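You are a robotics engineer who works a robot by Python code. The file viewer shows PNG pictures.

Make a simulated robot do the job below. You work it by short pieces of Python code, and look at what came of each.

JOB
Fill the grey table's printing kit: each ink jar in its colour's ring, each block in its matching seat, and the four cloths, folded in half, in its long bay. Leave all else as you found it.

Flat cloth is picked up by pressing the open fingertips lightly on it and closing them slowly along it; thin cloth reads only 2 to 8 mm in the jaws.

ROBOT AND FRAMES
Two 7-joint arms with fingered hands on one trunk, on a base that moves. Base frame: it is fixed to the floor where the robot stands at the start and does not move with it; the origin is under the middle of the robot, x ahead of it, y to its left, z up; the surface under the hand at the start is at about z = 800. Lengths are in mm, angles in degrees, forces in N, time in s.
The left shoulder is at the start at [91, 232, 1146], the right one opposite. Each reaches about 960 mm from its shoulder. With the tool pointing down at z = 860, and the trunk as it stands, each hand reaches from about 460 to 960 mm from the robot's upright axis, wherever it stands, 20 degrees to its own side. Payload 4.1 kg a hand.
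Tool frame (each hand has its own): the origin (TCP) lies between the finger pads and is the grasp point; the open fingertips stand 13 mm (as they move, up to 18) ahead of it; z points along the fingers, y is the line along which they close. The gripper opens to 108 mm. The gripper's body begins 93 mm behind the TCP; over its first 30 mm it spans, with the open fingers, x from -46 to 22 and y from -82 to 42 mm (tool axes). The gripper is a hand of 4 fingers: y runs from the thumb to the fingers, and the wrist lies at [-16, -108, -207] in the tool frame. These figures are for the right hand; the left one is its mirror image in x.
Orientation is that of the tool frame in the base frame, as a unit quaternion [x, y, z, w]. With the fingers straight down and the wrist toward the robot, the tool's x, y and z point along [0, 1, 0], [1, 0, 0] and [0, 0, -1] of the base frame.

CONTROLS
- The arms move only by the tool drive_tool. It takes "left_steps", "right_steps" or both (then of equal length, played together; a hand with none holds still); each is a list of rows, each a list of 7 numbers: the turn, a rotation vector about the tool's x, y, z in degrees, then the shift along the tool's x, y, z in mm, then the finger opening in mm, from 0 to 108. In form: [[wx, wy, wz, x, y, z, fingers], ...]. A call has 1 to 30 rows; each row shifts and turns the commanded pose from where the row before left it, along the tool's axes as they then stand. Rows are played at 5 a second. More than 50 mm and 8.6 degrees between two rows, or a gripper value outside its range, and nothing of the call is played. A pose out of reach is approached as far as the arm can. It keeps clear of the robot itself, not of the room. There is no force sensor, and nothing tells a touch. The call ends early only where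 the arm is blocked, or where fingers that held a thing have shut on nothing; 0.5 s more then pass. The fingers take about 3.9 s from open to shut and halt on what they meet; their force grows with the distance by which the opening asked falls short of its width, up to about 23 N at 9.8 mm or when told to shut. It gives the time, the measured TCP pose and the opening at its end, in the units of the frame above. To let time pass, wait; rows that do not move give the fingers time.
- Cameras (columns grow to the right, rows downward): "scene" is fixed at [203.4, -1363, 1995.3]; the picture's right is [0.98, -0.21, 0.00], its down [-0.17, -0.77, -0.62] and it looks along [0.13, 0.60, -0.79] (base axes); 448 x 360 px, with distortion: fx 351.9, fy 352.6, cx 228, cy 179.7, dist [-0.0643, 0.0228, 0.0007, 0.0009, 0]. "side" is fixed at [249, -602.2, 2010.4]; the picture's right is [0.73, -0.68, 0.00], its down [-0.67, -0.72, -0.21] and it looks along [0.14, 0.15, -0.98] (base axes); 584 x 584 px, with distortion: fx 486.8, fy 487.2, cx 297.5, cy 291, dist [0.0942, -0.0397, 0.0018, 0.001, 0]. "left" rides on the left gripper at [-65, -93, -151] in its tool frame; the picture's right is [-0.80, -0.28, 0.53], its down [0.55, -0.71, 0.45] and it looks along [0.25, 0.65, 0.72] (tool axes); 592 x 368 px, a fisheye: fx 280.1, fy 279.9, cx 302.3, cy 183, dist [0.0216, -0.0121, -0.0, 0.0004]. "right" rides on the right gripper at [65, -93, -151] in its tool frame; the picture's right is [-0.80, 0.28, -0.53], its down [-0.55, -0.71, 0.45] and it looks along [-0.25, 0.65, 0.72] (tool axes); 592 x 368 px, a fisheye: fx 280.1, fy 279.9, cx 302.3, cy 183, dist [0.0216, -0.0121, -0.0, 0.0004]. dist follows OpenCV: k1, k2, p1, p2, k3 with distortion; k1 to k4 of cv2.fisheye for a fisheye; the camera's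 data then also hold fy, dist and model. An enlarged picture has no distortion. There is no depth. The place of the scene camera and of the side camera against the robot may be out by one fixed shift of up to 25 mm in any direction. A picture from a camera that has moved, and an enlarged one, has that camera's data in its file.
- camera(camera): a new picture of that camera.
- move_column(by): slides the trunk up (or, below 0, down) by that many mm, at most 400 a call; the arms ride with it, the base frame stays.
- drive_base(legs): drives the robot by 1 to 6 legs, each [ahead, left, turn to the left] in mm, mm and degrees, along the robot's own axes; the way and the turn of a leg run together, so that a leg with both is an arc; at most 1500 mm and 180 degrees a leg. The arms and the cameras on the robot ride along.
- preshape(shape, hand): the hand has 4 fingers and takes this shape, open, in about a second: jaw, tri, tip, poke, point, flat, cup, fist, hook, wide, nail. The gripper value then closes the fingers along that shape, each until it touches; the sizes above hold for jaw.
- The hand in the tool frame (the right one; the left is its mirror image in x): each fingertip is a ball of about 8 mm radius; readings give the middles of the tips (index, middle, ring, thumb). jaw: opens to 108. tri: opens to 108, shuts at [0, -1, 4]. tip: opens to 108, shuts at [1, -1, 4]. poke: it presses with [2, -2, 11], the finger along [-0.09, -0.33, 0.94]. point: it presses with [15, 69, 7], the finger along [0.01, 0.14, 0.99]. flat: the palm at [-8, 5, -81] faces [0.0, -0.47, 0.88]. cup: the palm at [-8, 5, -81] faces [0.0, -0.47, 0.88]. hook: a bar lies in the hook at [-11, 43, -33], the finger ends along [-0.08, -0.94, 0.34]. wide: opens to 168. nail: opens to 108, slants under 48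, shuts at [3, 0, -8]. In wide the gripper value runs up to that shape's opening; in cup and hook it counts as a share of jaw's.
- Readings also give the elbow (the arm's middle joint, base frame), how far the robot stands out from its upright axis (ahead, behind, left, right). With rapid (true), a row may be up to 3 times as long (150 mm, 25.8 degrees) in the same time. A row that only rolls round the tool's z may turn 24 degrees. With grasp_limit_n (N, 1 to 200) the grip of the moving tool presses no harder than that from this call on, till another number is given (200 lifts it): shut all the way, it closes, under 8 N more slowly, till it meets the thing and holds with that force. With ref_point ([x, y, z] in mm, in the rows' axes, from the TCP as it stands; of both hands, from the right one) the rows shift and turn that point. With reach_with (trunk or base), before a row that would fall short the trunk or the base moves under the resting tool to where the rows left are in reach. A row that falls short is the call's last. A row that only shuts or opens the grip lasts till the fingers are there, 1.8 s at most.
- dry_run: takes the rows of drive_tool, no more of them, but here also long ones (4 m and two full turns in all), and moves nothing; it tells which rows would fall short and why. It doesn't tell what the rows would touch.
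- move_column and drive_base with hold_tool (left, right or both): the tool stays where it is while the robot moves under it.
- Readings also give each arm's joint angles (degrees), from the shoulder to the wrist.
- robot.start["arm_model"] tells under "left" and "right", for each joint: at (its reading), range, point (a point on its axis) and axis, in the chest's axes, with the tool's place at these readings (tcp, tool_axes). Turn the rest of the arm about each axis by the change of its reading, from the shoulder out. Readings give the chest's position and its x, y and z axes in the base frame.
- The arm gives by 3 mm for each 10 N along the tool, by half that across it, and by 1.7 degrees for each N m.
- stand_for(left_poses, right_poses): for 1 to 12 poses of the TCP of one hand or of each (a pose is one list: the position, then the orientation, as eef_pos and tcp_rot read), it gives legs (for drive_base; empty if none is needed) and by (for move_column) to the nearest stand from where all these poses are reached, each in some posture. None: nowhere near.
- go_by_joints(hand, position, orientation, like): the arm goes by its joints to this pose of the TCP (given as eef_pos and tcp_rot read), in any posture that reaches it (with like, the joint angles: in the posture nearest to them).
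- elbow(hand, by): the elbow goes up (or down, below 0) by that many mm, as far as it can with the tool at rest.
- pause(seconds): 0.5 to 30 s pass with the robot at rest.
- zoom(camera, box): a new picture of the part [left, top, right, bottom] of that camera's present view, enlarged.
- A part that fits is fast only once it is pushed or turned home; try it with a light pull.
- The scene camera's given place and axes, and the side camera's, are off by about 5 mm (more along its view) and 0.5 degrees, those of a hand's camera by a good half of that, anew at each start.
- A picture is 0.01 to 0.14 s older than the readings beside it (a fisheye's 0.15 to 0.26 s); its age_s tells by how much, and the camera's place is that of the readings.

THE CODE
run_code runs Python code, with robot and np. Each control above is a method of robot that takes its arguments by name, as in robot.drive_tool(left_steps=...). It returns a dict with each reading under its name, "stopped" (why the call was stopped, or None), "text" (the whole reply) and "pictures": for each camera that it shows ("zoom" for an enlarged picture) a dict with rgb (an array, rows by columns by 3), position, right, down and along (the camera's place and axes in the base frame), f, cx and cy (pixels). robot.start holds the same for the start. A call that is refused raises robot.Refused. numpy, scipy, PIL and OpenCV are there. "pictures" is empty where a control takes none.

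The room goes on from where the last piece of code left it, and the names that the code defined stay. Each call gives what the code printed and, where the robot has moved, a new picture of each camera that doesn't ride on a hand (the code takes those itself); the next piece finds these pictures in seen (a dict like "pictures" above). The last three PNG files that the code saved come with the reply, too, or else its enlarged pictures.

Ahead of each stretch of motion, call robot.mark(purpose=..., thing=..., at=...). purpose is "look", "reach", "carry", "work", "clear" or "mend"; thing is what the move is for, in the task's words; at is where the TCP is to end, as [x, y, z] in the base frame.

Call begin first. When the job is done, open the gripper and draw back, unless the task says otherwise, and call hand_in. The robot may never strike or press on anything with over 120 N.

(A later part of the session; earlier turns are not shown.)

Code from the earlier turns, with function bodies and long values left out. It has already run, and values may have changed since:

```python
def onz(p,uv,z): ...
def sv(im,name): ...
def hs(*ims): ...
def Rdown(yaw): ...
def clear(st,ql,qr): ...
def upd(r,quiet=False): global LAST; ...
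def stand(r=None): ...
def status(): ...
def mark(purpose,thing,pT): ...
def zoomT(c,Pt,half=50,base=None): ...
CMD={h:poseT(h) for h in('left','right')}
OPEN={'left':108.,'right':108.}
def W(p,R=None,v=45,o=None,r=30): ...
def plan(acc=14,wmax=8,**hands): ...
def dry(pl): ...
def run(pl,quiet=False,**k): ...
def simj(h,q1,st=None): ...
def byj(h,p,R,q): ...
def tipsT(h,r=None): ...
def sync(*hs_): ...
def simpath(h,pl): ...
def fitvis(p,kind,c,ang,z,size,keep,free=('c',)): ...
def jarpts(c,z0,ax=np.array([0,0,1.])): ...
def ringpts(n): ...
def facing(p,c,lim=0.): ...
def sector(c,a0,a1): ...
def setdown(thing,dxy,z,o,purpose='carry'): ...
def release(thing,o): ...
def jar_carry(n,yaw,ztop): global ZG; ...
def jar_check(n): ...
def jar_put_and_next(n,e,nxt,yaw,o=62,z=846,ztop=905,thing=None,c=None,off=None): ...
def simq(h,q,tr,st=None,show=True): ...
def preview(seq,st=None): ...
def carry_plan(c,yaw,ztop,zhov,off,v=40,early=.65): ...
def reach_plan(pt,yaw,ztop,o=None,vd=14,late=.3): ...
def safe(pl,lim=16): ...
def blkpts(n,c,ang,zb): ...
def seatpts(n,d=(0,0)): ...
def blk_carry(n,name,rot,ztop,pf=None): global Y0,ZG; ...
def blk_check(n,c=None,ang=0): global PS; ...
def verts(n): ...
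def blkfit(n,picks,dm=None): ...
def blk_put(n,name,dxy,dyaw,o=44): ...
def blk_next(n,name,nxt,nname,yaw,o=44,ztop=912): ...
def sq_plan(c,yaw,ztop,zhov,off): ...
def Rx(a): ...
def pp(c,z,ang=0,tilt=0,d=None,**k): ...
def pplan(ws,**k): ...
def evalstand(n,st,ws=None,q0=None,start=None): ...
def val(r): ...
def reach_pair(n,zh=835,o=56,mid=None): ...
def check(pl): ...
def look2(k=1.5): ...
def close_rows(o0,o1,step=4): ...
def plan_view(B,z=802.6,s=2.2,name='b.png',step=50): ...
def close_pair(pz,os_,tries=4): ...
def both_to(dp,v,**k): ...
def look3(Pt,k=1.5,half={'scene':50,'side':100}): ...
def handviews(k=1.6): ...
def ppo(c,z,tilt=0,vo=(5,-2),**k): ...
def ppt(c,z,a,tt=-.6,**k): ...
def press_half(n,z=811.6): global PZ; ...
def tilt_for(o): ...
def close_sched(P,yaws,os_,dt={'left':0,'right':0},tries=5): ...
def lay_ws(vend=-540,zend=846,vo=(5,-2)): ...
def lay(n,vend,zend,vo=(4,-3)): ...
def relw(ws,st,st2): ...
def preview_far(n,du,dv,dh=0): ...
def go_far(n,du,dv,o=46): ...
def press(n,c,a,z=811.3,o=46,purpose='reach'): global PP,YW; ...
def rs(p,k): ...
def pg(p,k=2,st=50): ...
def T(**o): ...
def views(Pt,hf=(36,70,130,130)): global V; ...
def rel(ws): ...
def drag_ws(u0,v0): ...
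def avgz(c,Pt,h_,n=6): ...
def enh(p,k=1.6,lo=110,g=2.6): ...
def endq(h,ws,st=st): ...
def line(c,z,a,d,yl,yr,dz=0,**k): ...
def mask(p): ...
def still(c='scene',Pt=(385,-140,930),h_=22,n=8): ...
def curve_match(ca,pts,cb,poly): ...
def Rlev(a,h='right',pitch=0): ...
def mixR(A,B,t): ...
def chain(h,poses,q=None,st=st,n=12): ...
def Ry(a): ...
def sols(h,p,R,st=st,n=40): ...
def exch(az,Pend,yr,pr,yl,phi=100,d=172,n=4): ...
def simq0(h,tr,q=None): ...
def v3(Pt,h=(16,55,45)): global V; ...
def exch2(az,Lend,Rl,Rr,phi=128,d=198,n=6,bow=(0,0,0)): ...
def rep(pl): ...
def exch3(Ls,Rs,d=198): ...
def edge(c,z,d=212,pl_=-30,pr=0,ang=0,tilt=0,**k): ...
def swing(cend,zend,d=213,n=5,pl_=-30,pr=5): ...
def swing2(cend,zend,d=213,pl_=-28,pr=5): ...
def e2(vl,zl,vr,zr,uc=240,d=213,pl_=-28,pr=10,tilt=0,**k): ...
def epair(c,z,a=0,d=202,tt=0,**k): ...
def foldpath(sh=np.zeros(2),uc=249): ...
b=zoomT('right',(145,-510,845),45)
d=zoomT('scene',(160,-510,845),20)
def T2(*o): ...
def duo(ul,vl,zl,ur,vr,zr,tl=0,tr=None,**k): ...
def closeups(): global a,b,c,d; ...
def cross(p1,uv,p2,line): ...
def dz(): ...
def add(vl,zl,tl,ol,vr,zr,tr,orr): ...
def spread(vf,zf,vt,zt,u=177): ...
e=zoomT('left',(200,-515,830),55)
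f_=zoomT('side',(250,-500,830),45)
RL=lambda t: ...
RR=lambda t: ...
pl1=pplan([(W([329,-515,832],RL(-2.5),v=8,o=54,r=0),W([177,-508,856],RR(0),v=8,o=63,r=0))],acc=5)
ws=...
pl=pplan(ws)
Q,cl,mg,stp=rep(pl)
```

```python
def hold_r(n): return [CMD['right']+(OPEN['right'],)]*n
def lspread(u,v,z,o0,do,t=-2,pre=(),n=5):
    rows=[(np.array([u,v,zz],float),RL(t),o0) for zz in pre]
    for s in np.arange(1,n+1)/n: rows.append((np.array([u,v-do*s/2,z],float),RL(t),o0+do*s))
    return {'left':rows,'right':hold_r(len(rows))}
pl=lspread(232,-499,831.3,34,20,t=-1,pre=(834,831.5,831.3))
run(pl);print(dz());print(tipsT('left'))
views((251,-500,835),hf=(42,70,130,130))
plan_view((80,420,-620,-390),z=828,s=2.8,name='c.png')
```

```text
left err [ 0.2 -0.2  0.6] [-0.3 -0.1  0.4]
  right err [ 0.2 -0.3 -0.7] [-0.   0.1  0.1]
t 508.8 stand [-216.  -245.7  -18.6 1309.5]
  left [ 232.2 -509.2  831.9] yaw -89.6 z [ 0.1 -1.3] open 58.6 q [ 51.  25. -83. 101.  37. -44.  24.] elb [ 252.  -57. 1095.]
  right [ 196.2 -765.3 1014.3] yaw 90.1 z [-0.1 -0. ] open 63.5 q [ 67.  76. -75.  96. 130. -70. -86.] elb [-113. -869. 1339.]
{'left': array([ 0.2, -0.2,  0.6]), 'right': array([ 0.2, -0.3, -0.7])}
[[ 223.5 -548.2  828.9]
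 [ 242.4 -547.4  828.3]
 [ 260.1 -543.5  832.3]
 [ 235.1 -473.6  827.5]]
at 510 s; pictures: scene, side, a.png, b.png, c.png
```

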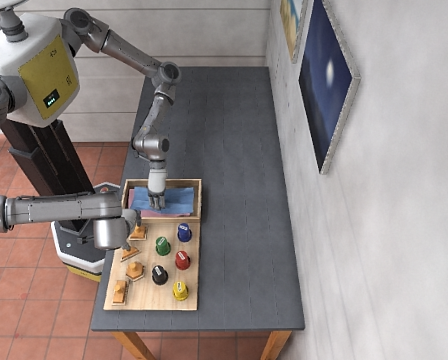

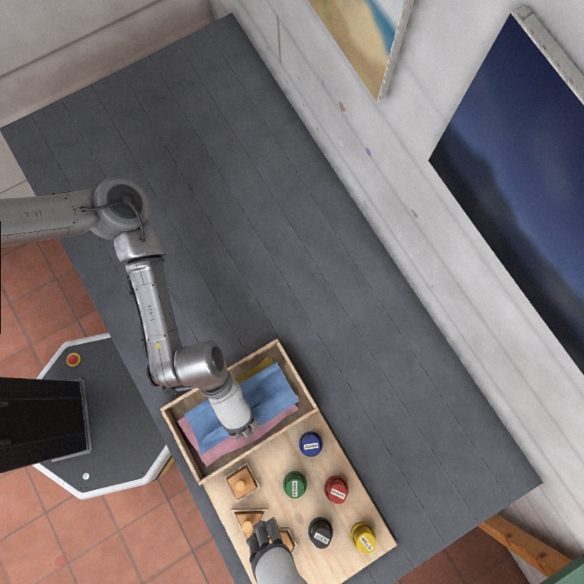

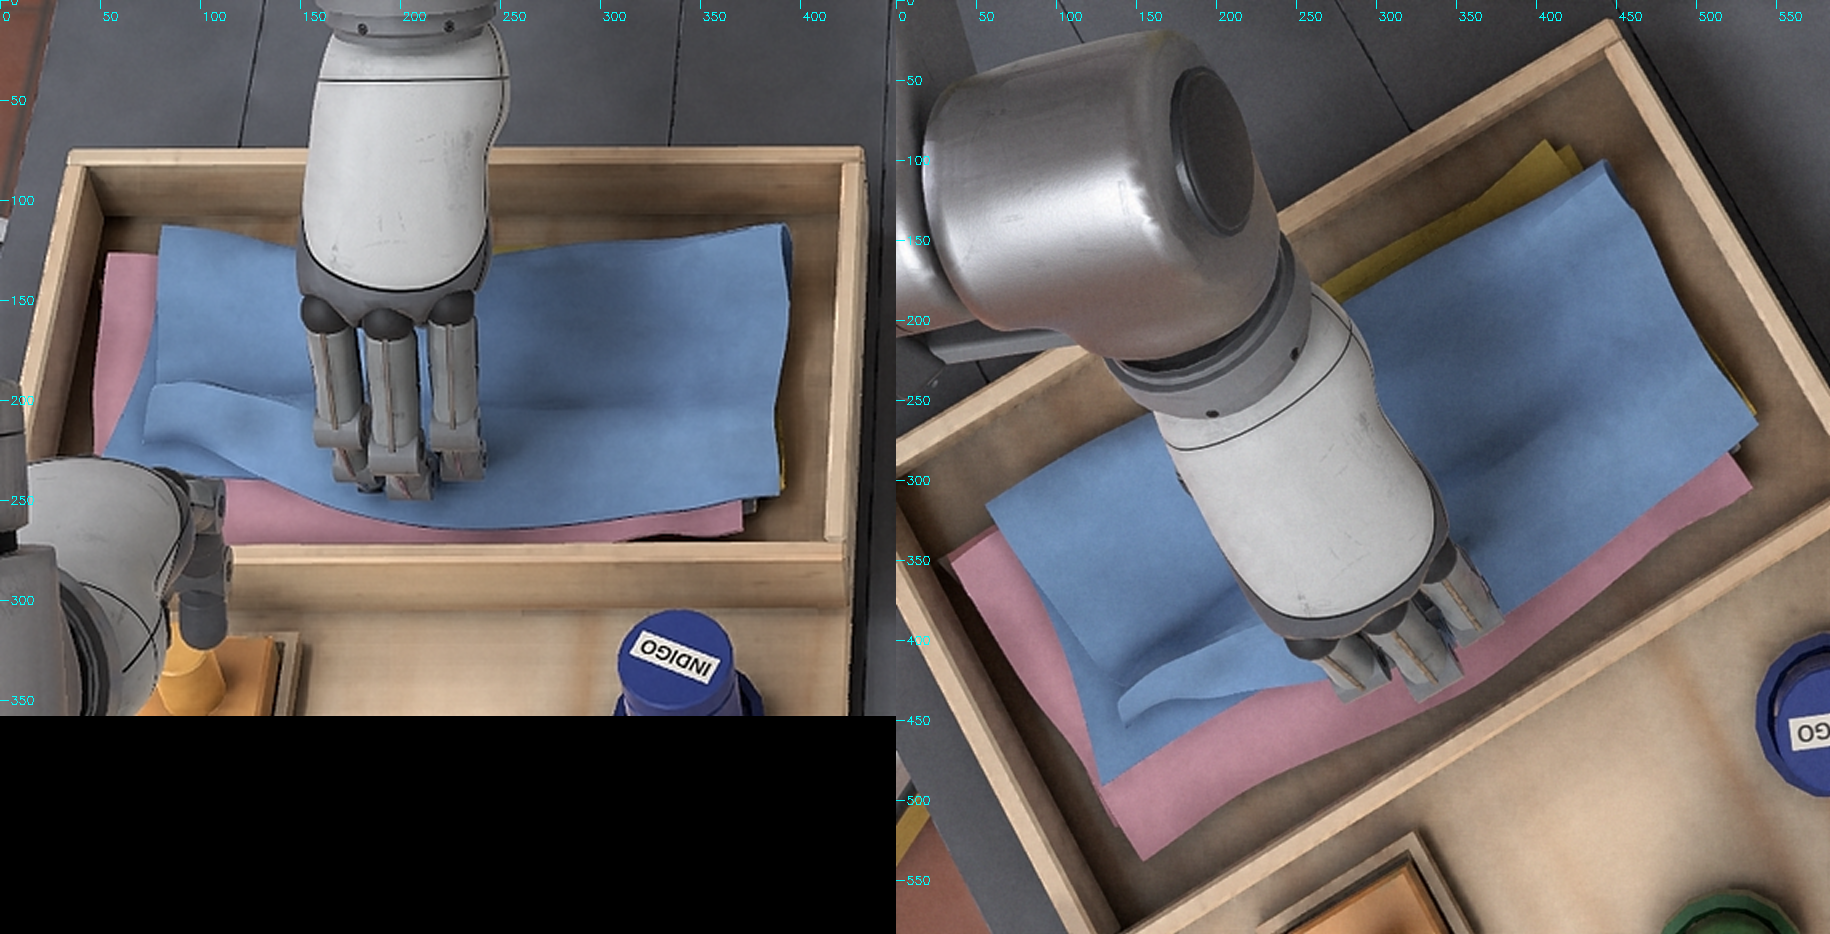

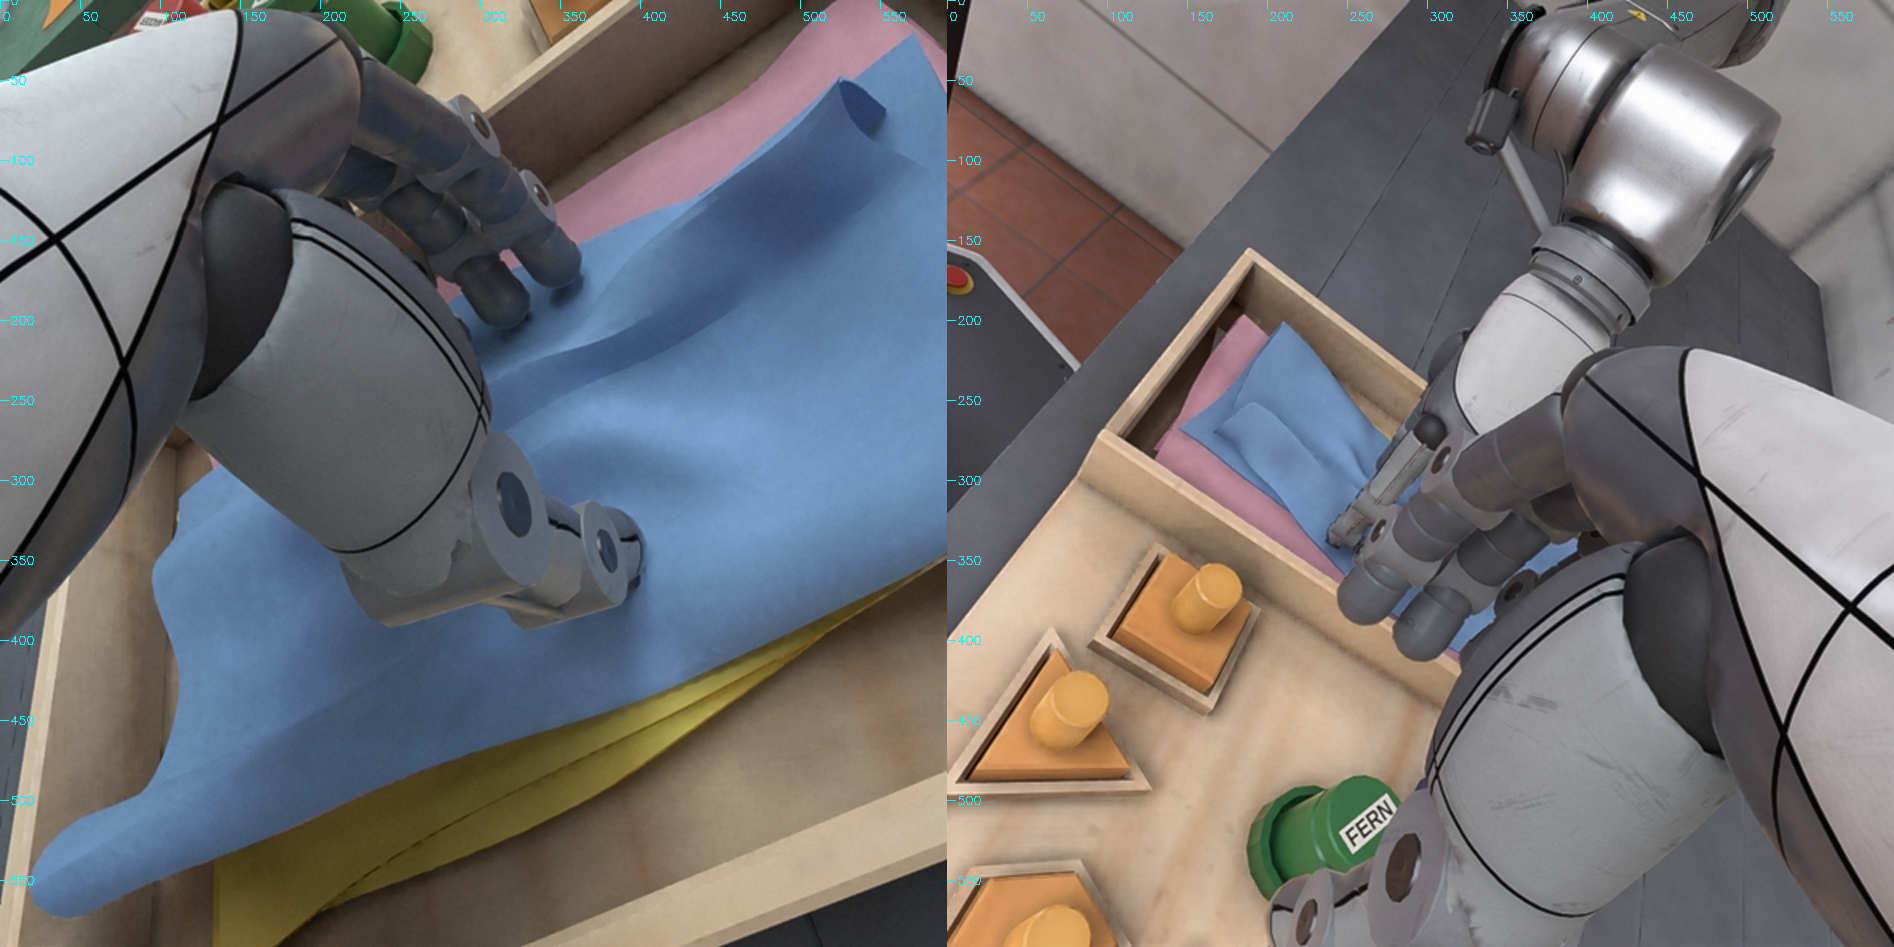

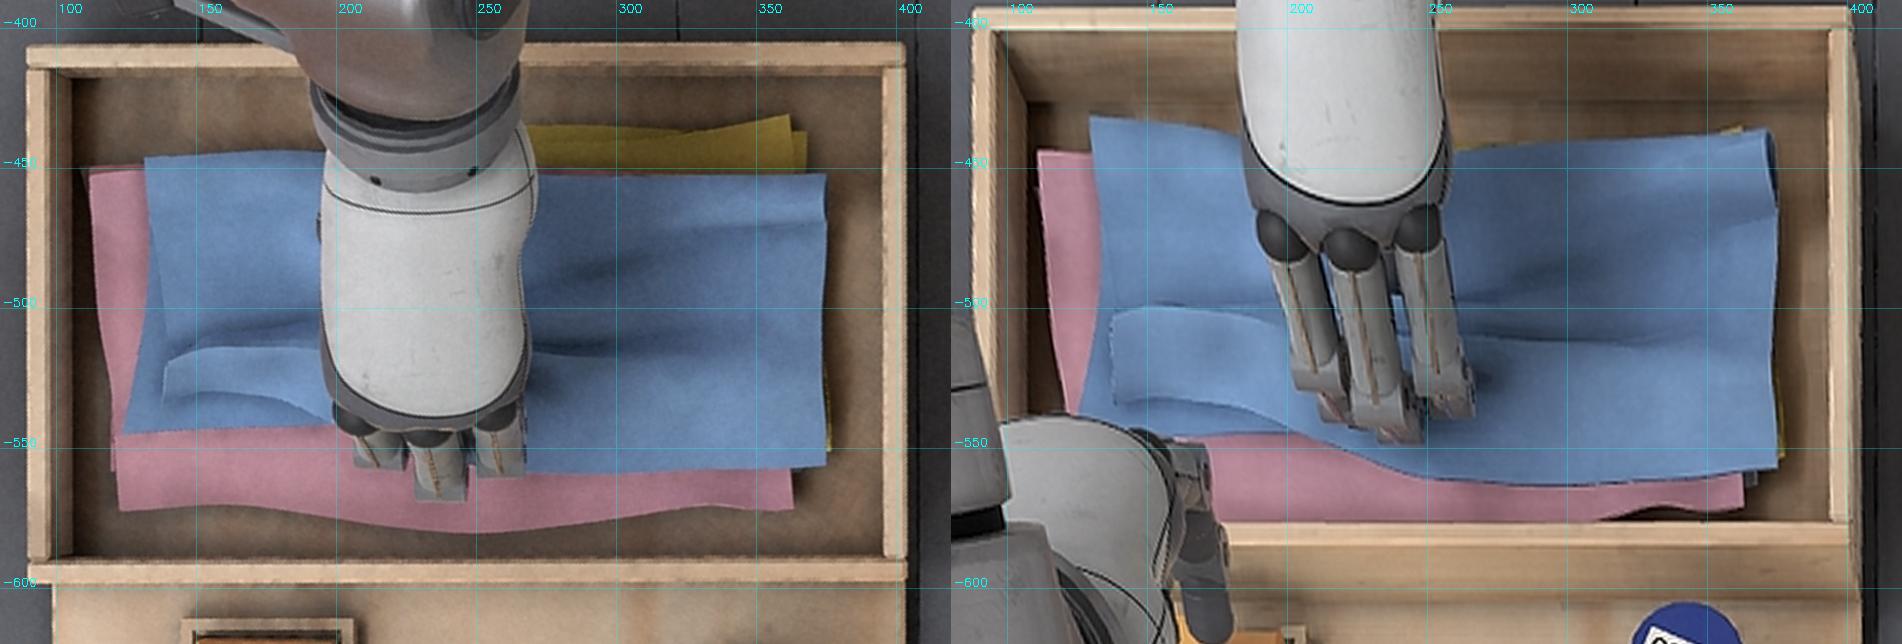

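```python
mark('mend','blue cloth',(163,-511,831))
pl=plan(left=[W([232,-509,858],RL(-1),v=14,o=54,r=8),W([172,-504,862],RL(-1),v=22,o=33,r=10),W([162,-504,851],RL(-1),v=12,o=33,r=5),W([162,-499.5,834],RL(-1),v=6,o=33,r=0)],acc=8)
pl['right']=hold_r(len(pl['left']))
Q,cl,mg,stp=rep(pl);print(stp)
assert cl.min()>50 and mg>2.5 and stp<16
run(pl);print(dz());print(tipsT('left'))
views((190,-505,835),hf=(30,50,110,90))
plan_view((80,420,-620,-390),z=828,s=2.8,name='c.png')
```

```text
n 10 step [1. 1. 0. 3. 3. 2. 2.] min [ 46.  23. -84. 101.  28. -53.  24.] max [ 52.  26. -82. 111.  39. -44.  32.] err 0.2 end [ 46.  23. -84. 109.  28. -52.  31.]
  n 10 step [1. 0. 0. 1. 0. 0. 1.] min [ 66.  76. -75.  95. 130. -71. -87.] max [ 67.  76. -75.  96. 130. -70. -86.] err 0.0 end [ 66.  76. -75.  95. 130. -71. -87.]
  clear [203 170 433] margin [33, 34]
3.006082424673899
  left err [-0.3  0.2 -0.2] [-0.3 -0.1  0.2]
  right err [ 0.3 -0.1 -0.6] [-0.   0.1  0.1]
t 512.5 stand [-216.  -245.7  -18.6 1310. ]
  left [ 161.7 -499.3  833.8] yaw -89.8 z [ 0.1 -1.3] open 34.0 q [ 46.  24. -84. 109.  27. -51.  32.] elb [ 230.  -48. 1067.]
  right [ 196.3 -765.1 1014.4] yaw 90.1 z [-0.1 -0. ] open 63.5 q [ 67.  76. -75.  96. 130. -70. -87.] elb [-113. -869. 1339.]
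{'left': array([-0.3,  0.2, -0.2]), 'right': array([ 0.3, -0.1, -0.6])}
[[ 153.3 -523.3  830.6]
 [ 172.3 -525.4  829.8]
 [ 190.3 -524.   834.9]
 [ 164.  -474.2  830.4]]
at 513 s; pictures: scene, side, a.png, b.png, c.png
```

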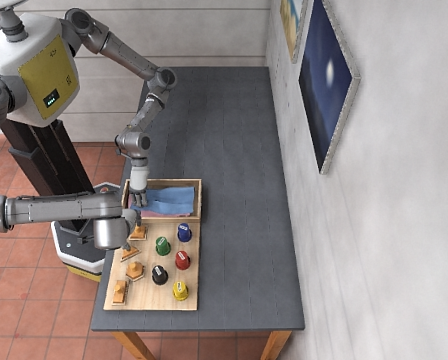

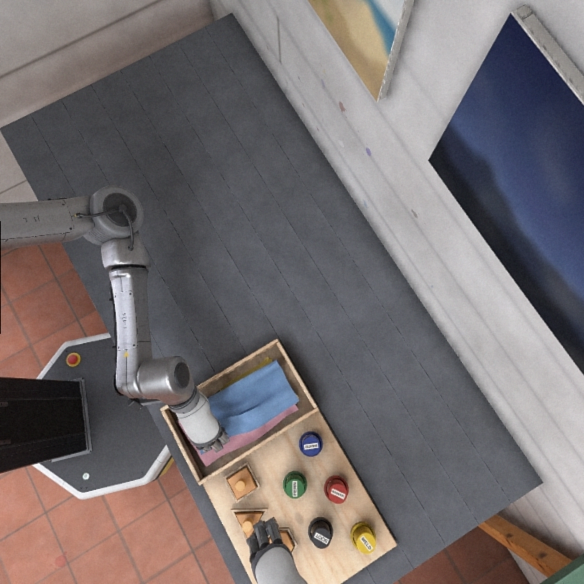

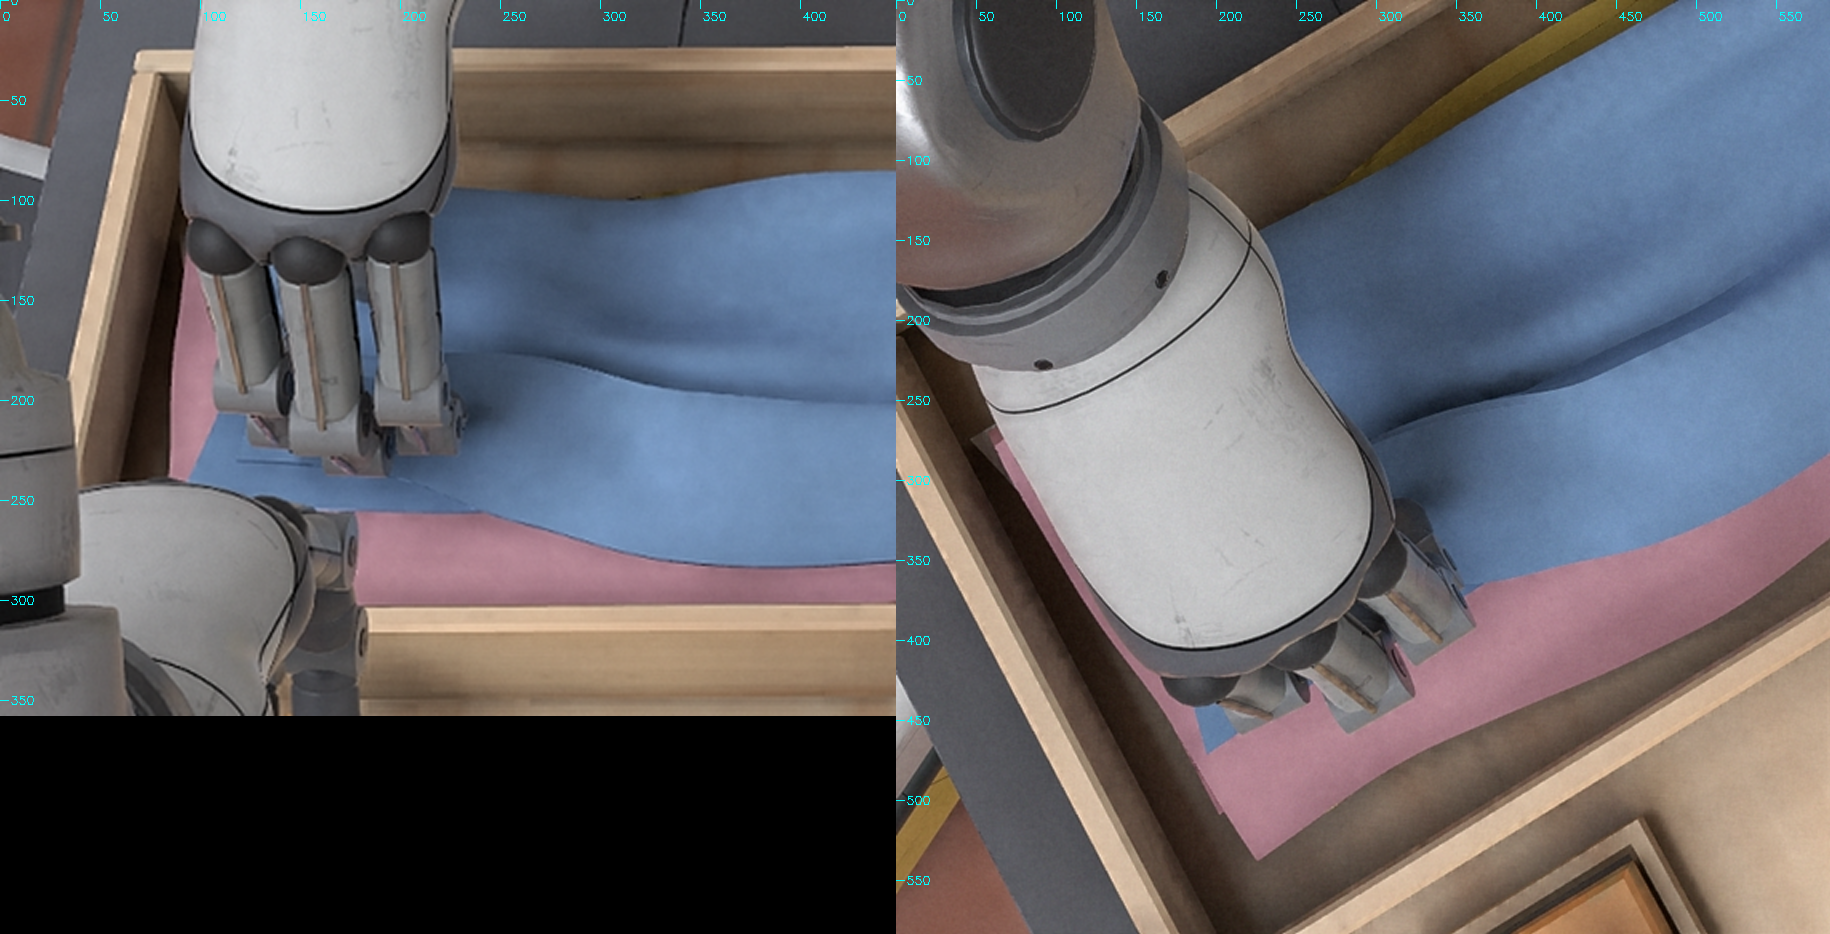

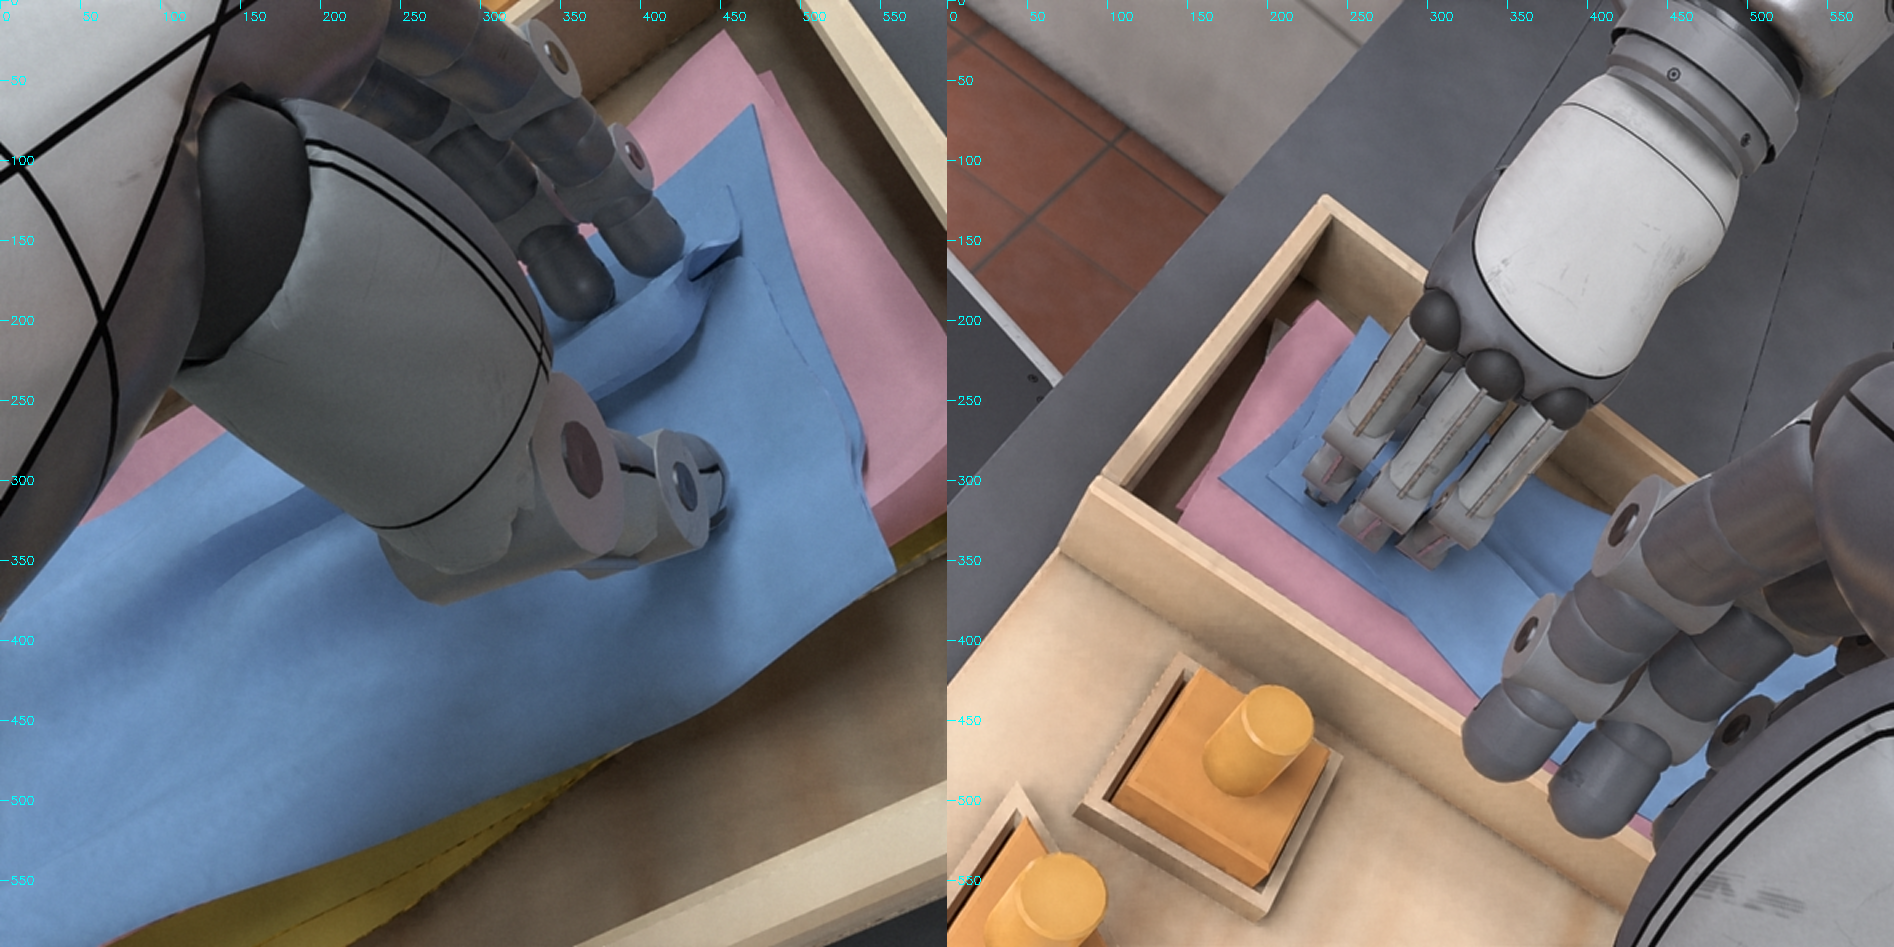

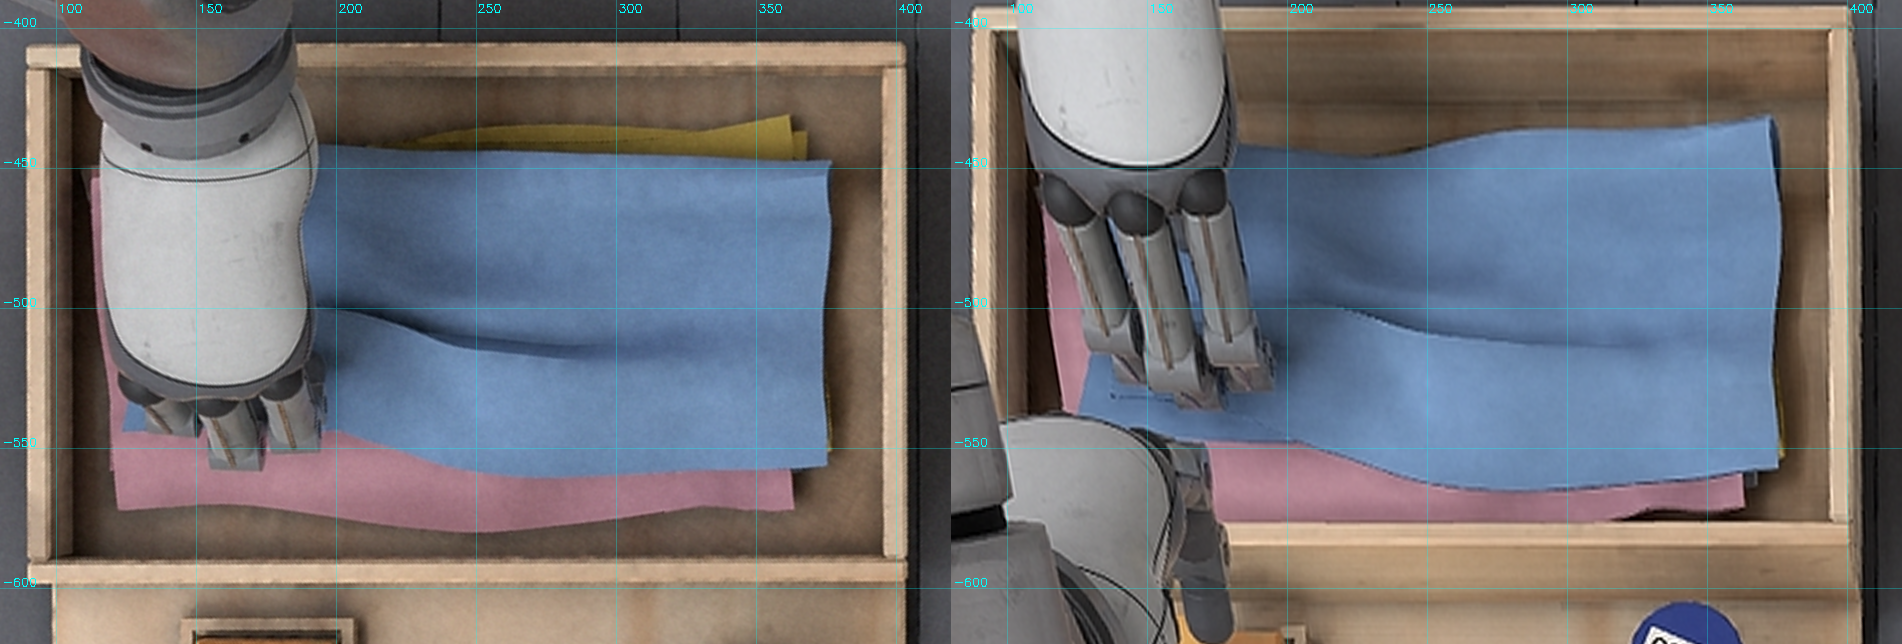

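```python
pl=lspread(162,-499.5,830.6,33,26,t=-2,pre=(831,830.6),n=7)
run(pl);print(dz());print(tipsT('left'))
views((190,-505,835),hf=(30,50,110,90))
plan_view((80,420,-620,-390),z=828,s=2.8,name='c.png')
```

```text
left err [-0.3 -0.1  0.7] [ 0.4 -0.   0.4]
  right err [-0.  -0.1 -0.4] [-0.   0.1  0.1]
t 514.9 stand [-216.  -245.7  -18.6 1310. ]
  left [ 161.7 -512.6  831.3] yaw -89.6 z [ 0.1 -1.6] open 62.1 q [ 46.  22. -84. 107.  27. -51.  31.] elb [ 227.  -60. 1064.]
  right [ 196.  -765.1 1014.6] yaw 90.1 z [-0.1 -0. ] open 63.5 q [ 67.  76. -75.  96. 130. -70. -86.] elb [-113. -869. 1339.]
{'left': array([-0.2, -0.1,  0.7]), 'right': array([-0. , -0.1, -0.4])}
[[ 154.  -553.3  828.2]
 [ 172.3 -552.4  828. ]
 [ 190.  -548.4  833.2]
 [ 165.  -475.4  827.2]]
at 517 s; pictures: scene, side, a.png, b.png, c.png
```

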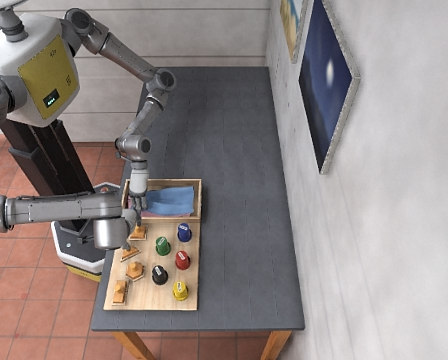

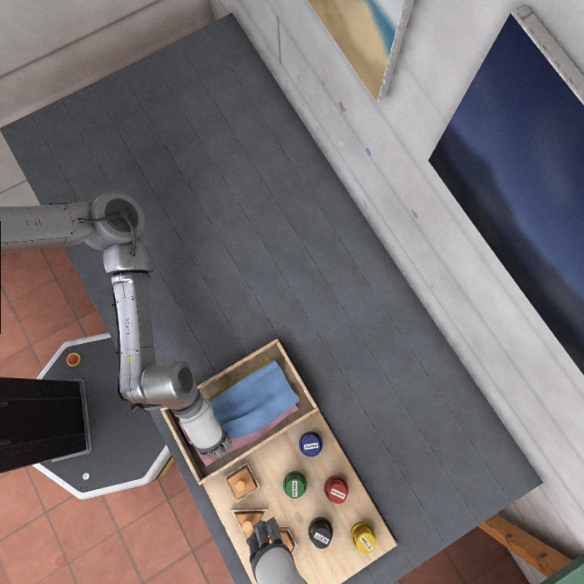

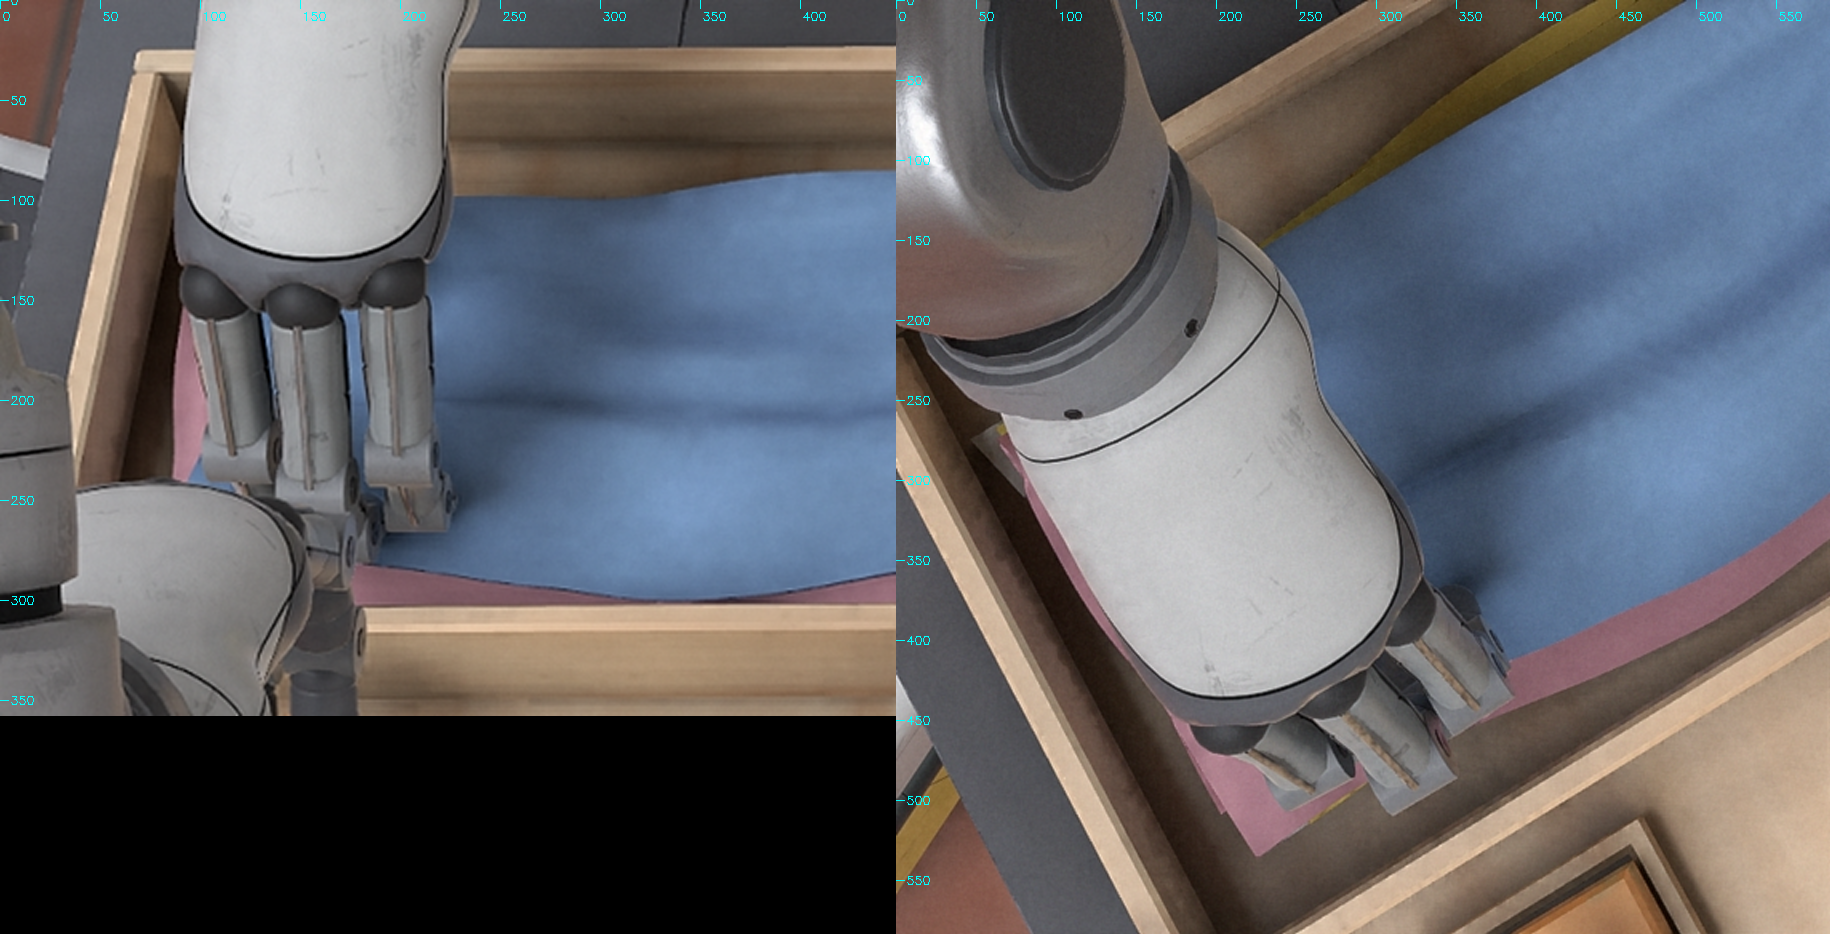

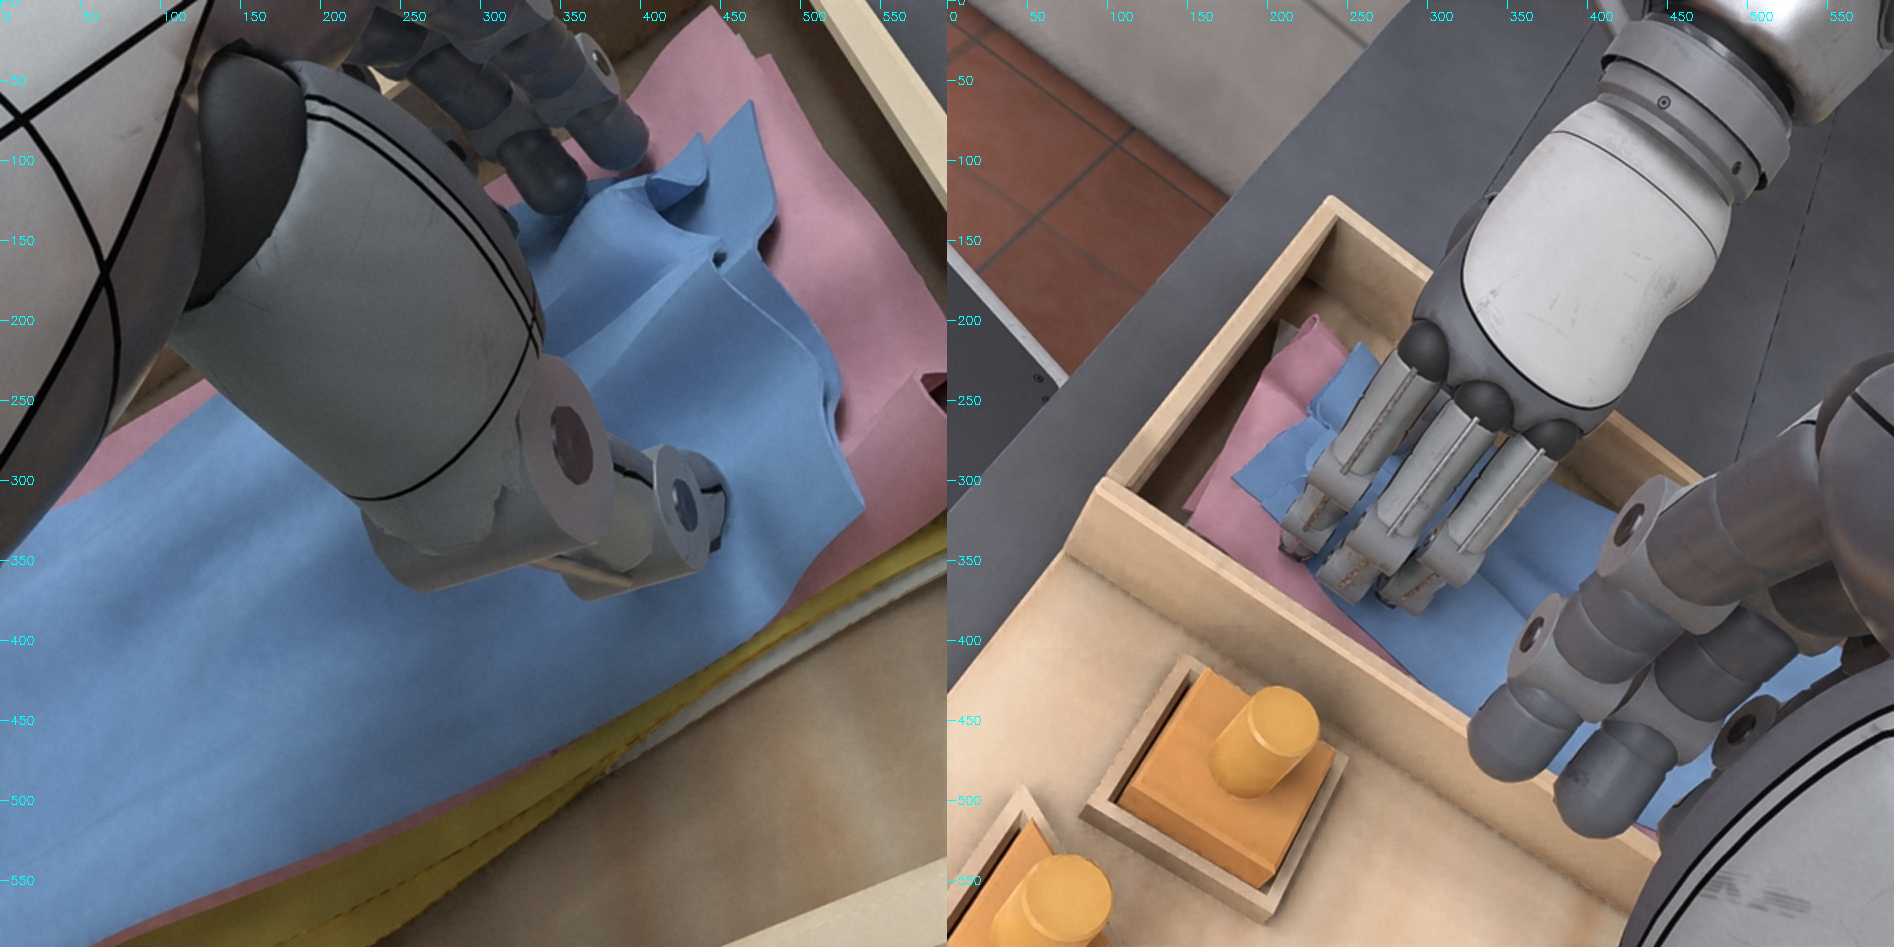

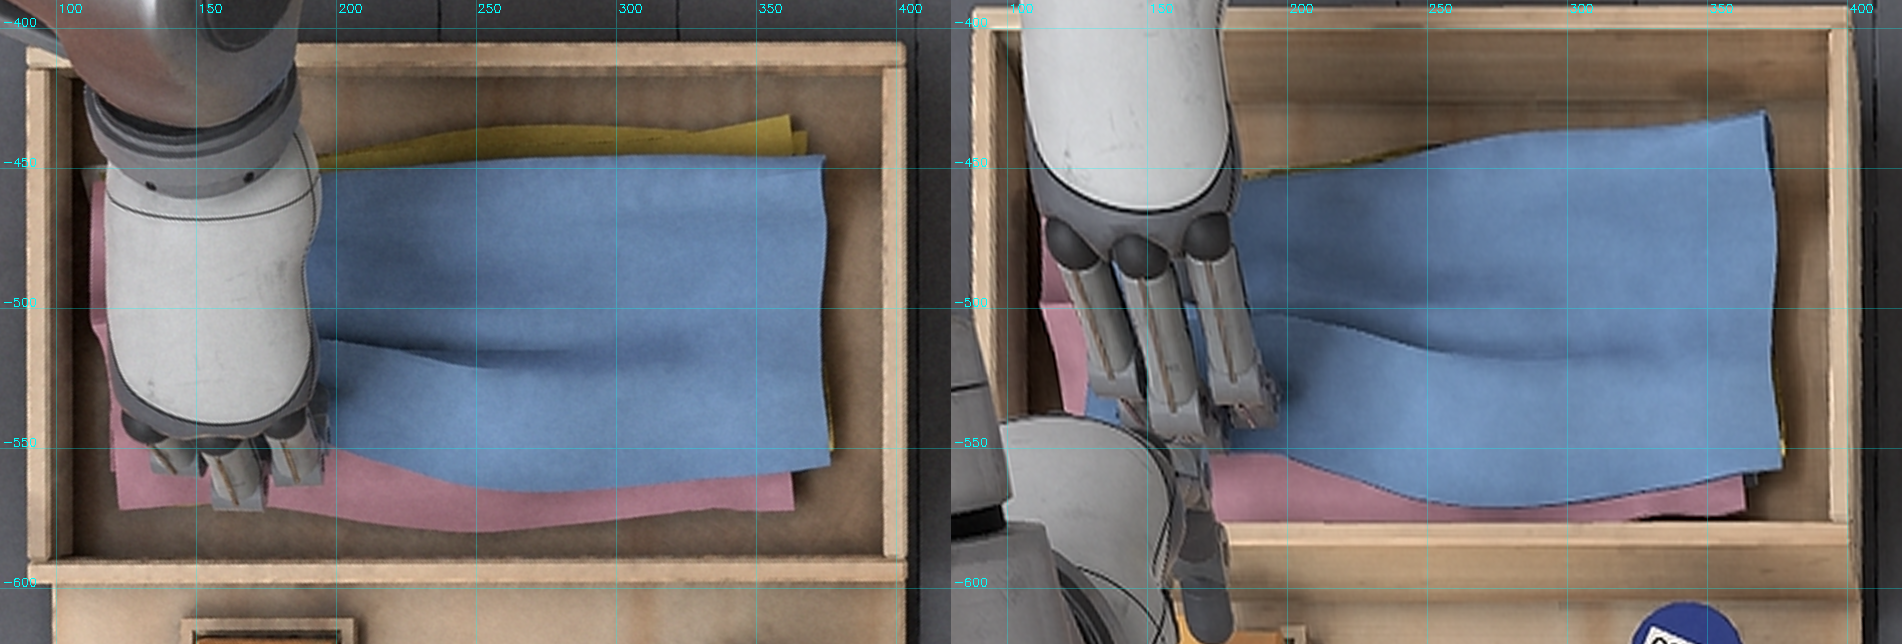

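```python
r=robot.camera(camera='left');upd(r,True) if 'left_eef_pos' in r or True else None
status();print(tipsT('left'))
views((170,-505,835),hf=(30,50,90,70))
plan_view((80,420,-620,-390),z=828,s=2.8,name='c.png')
```

```text
t 514.9 stand [-216.  -245.7  -18.6 1310. ]
  left [ 161.7 -512.6  831.3] yaw -89.6 z [ 0.1 -1.6] open 62.1 q [ 46.  22. -84. 107.  27. -51.  31.] elb [ 227.  -60. 1064.]
  right [ 196.  -765.1 1014.6] yaw 90.1 z [-0.1 -0. ] open 63.5 q [ 67.  76. -75.  96. 130. -70. -86.] elb [-113. -869. 1339.]
[[ 154.  -553.3  828.2]
 [ 172.3 -552.4  828. ]
 [ 190.  -548.4  833.2]
 [ 165.  -475.4  827.2]]
at 517 s; pictures: a.png, b.png, c.png
```

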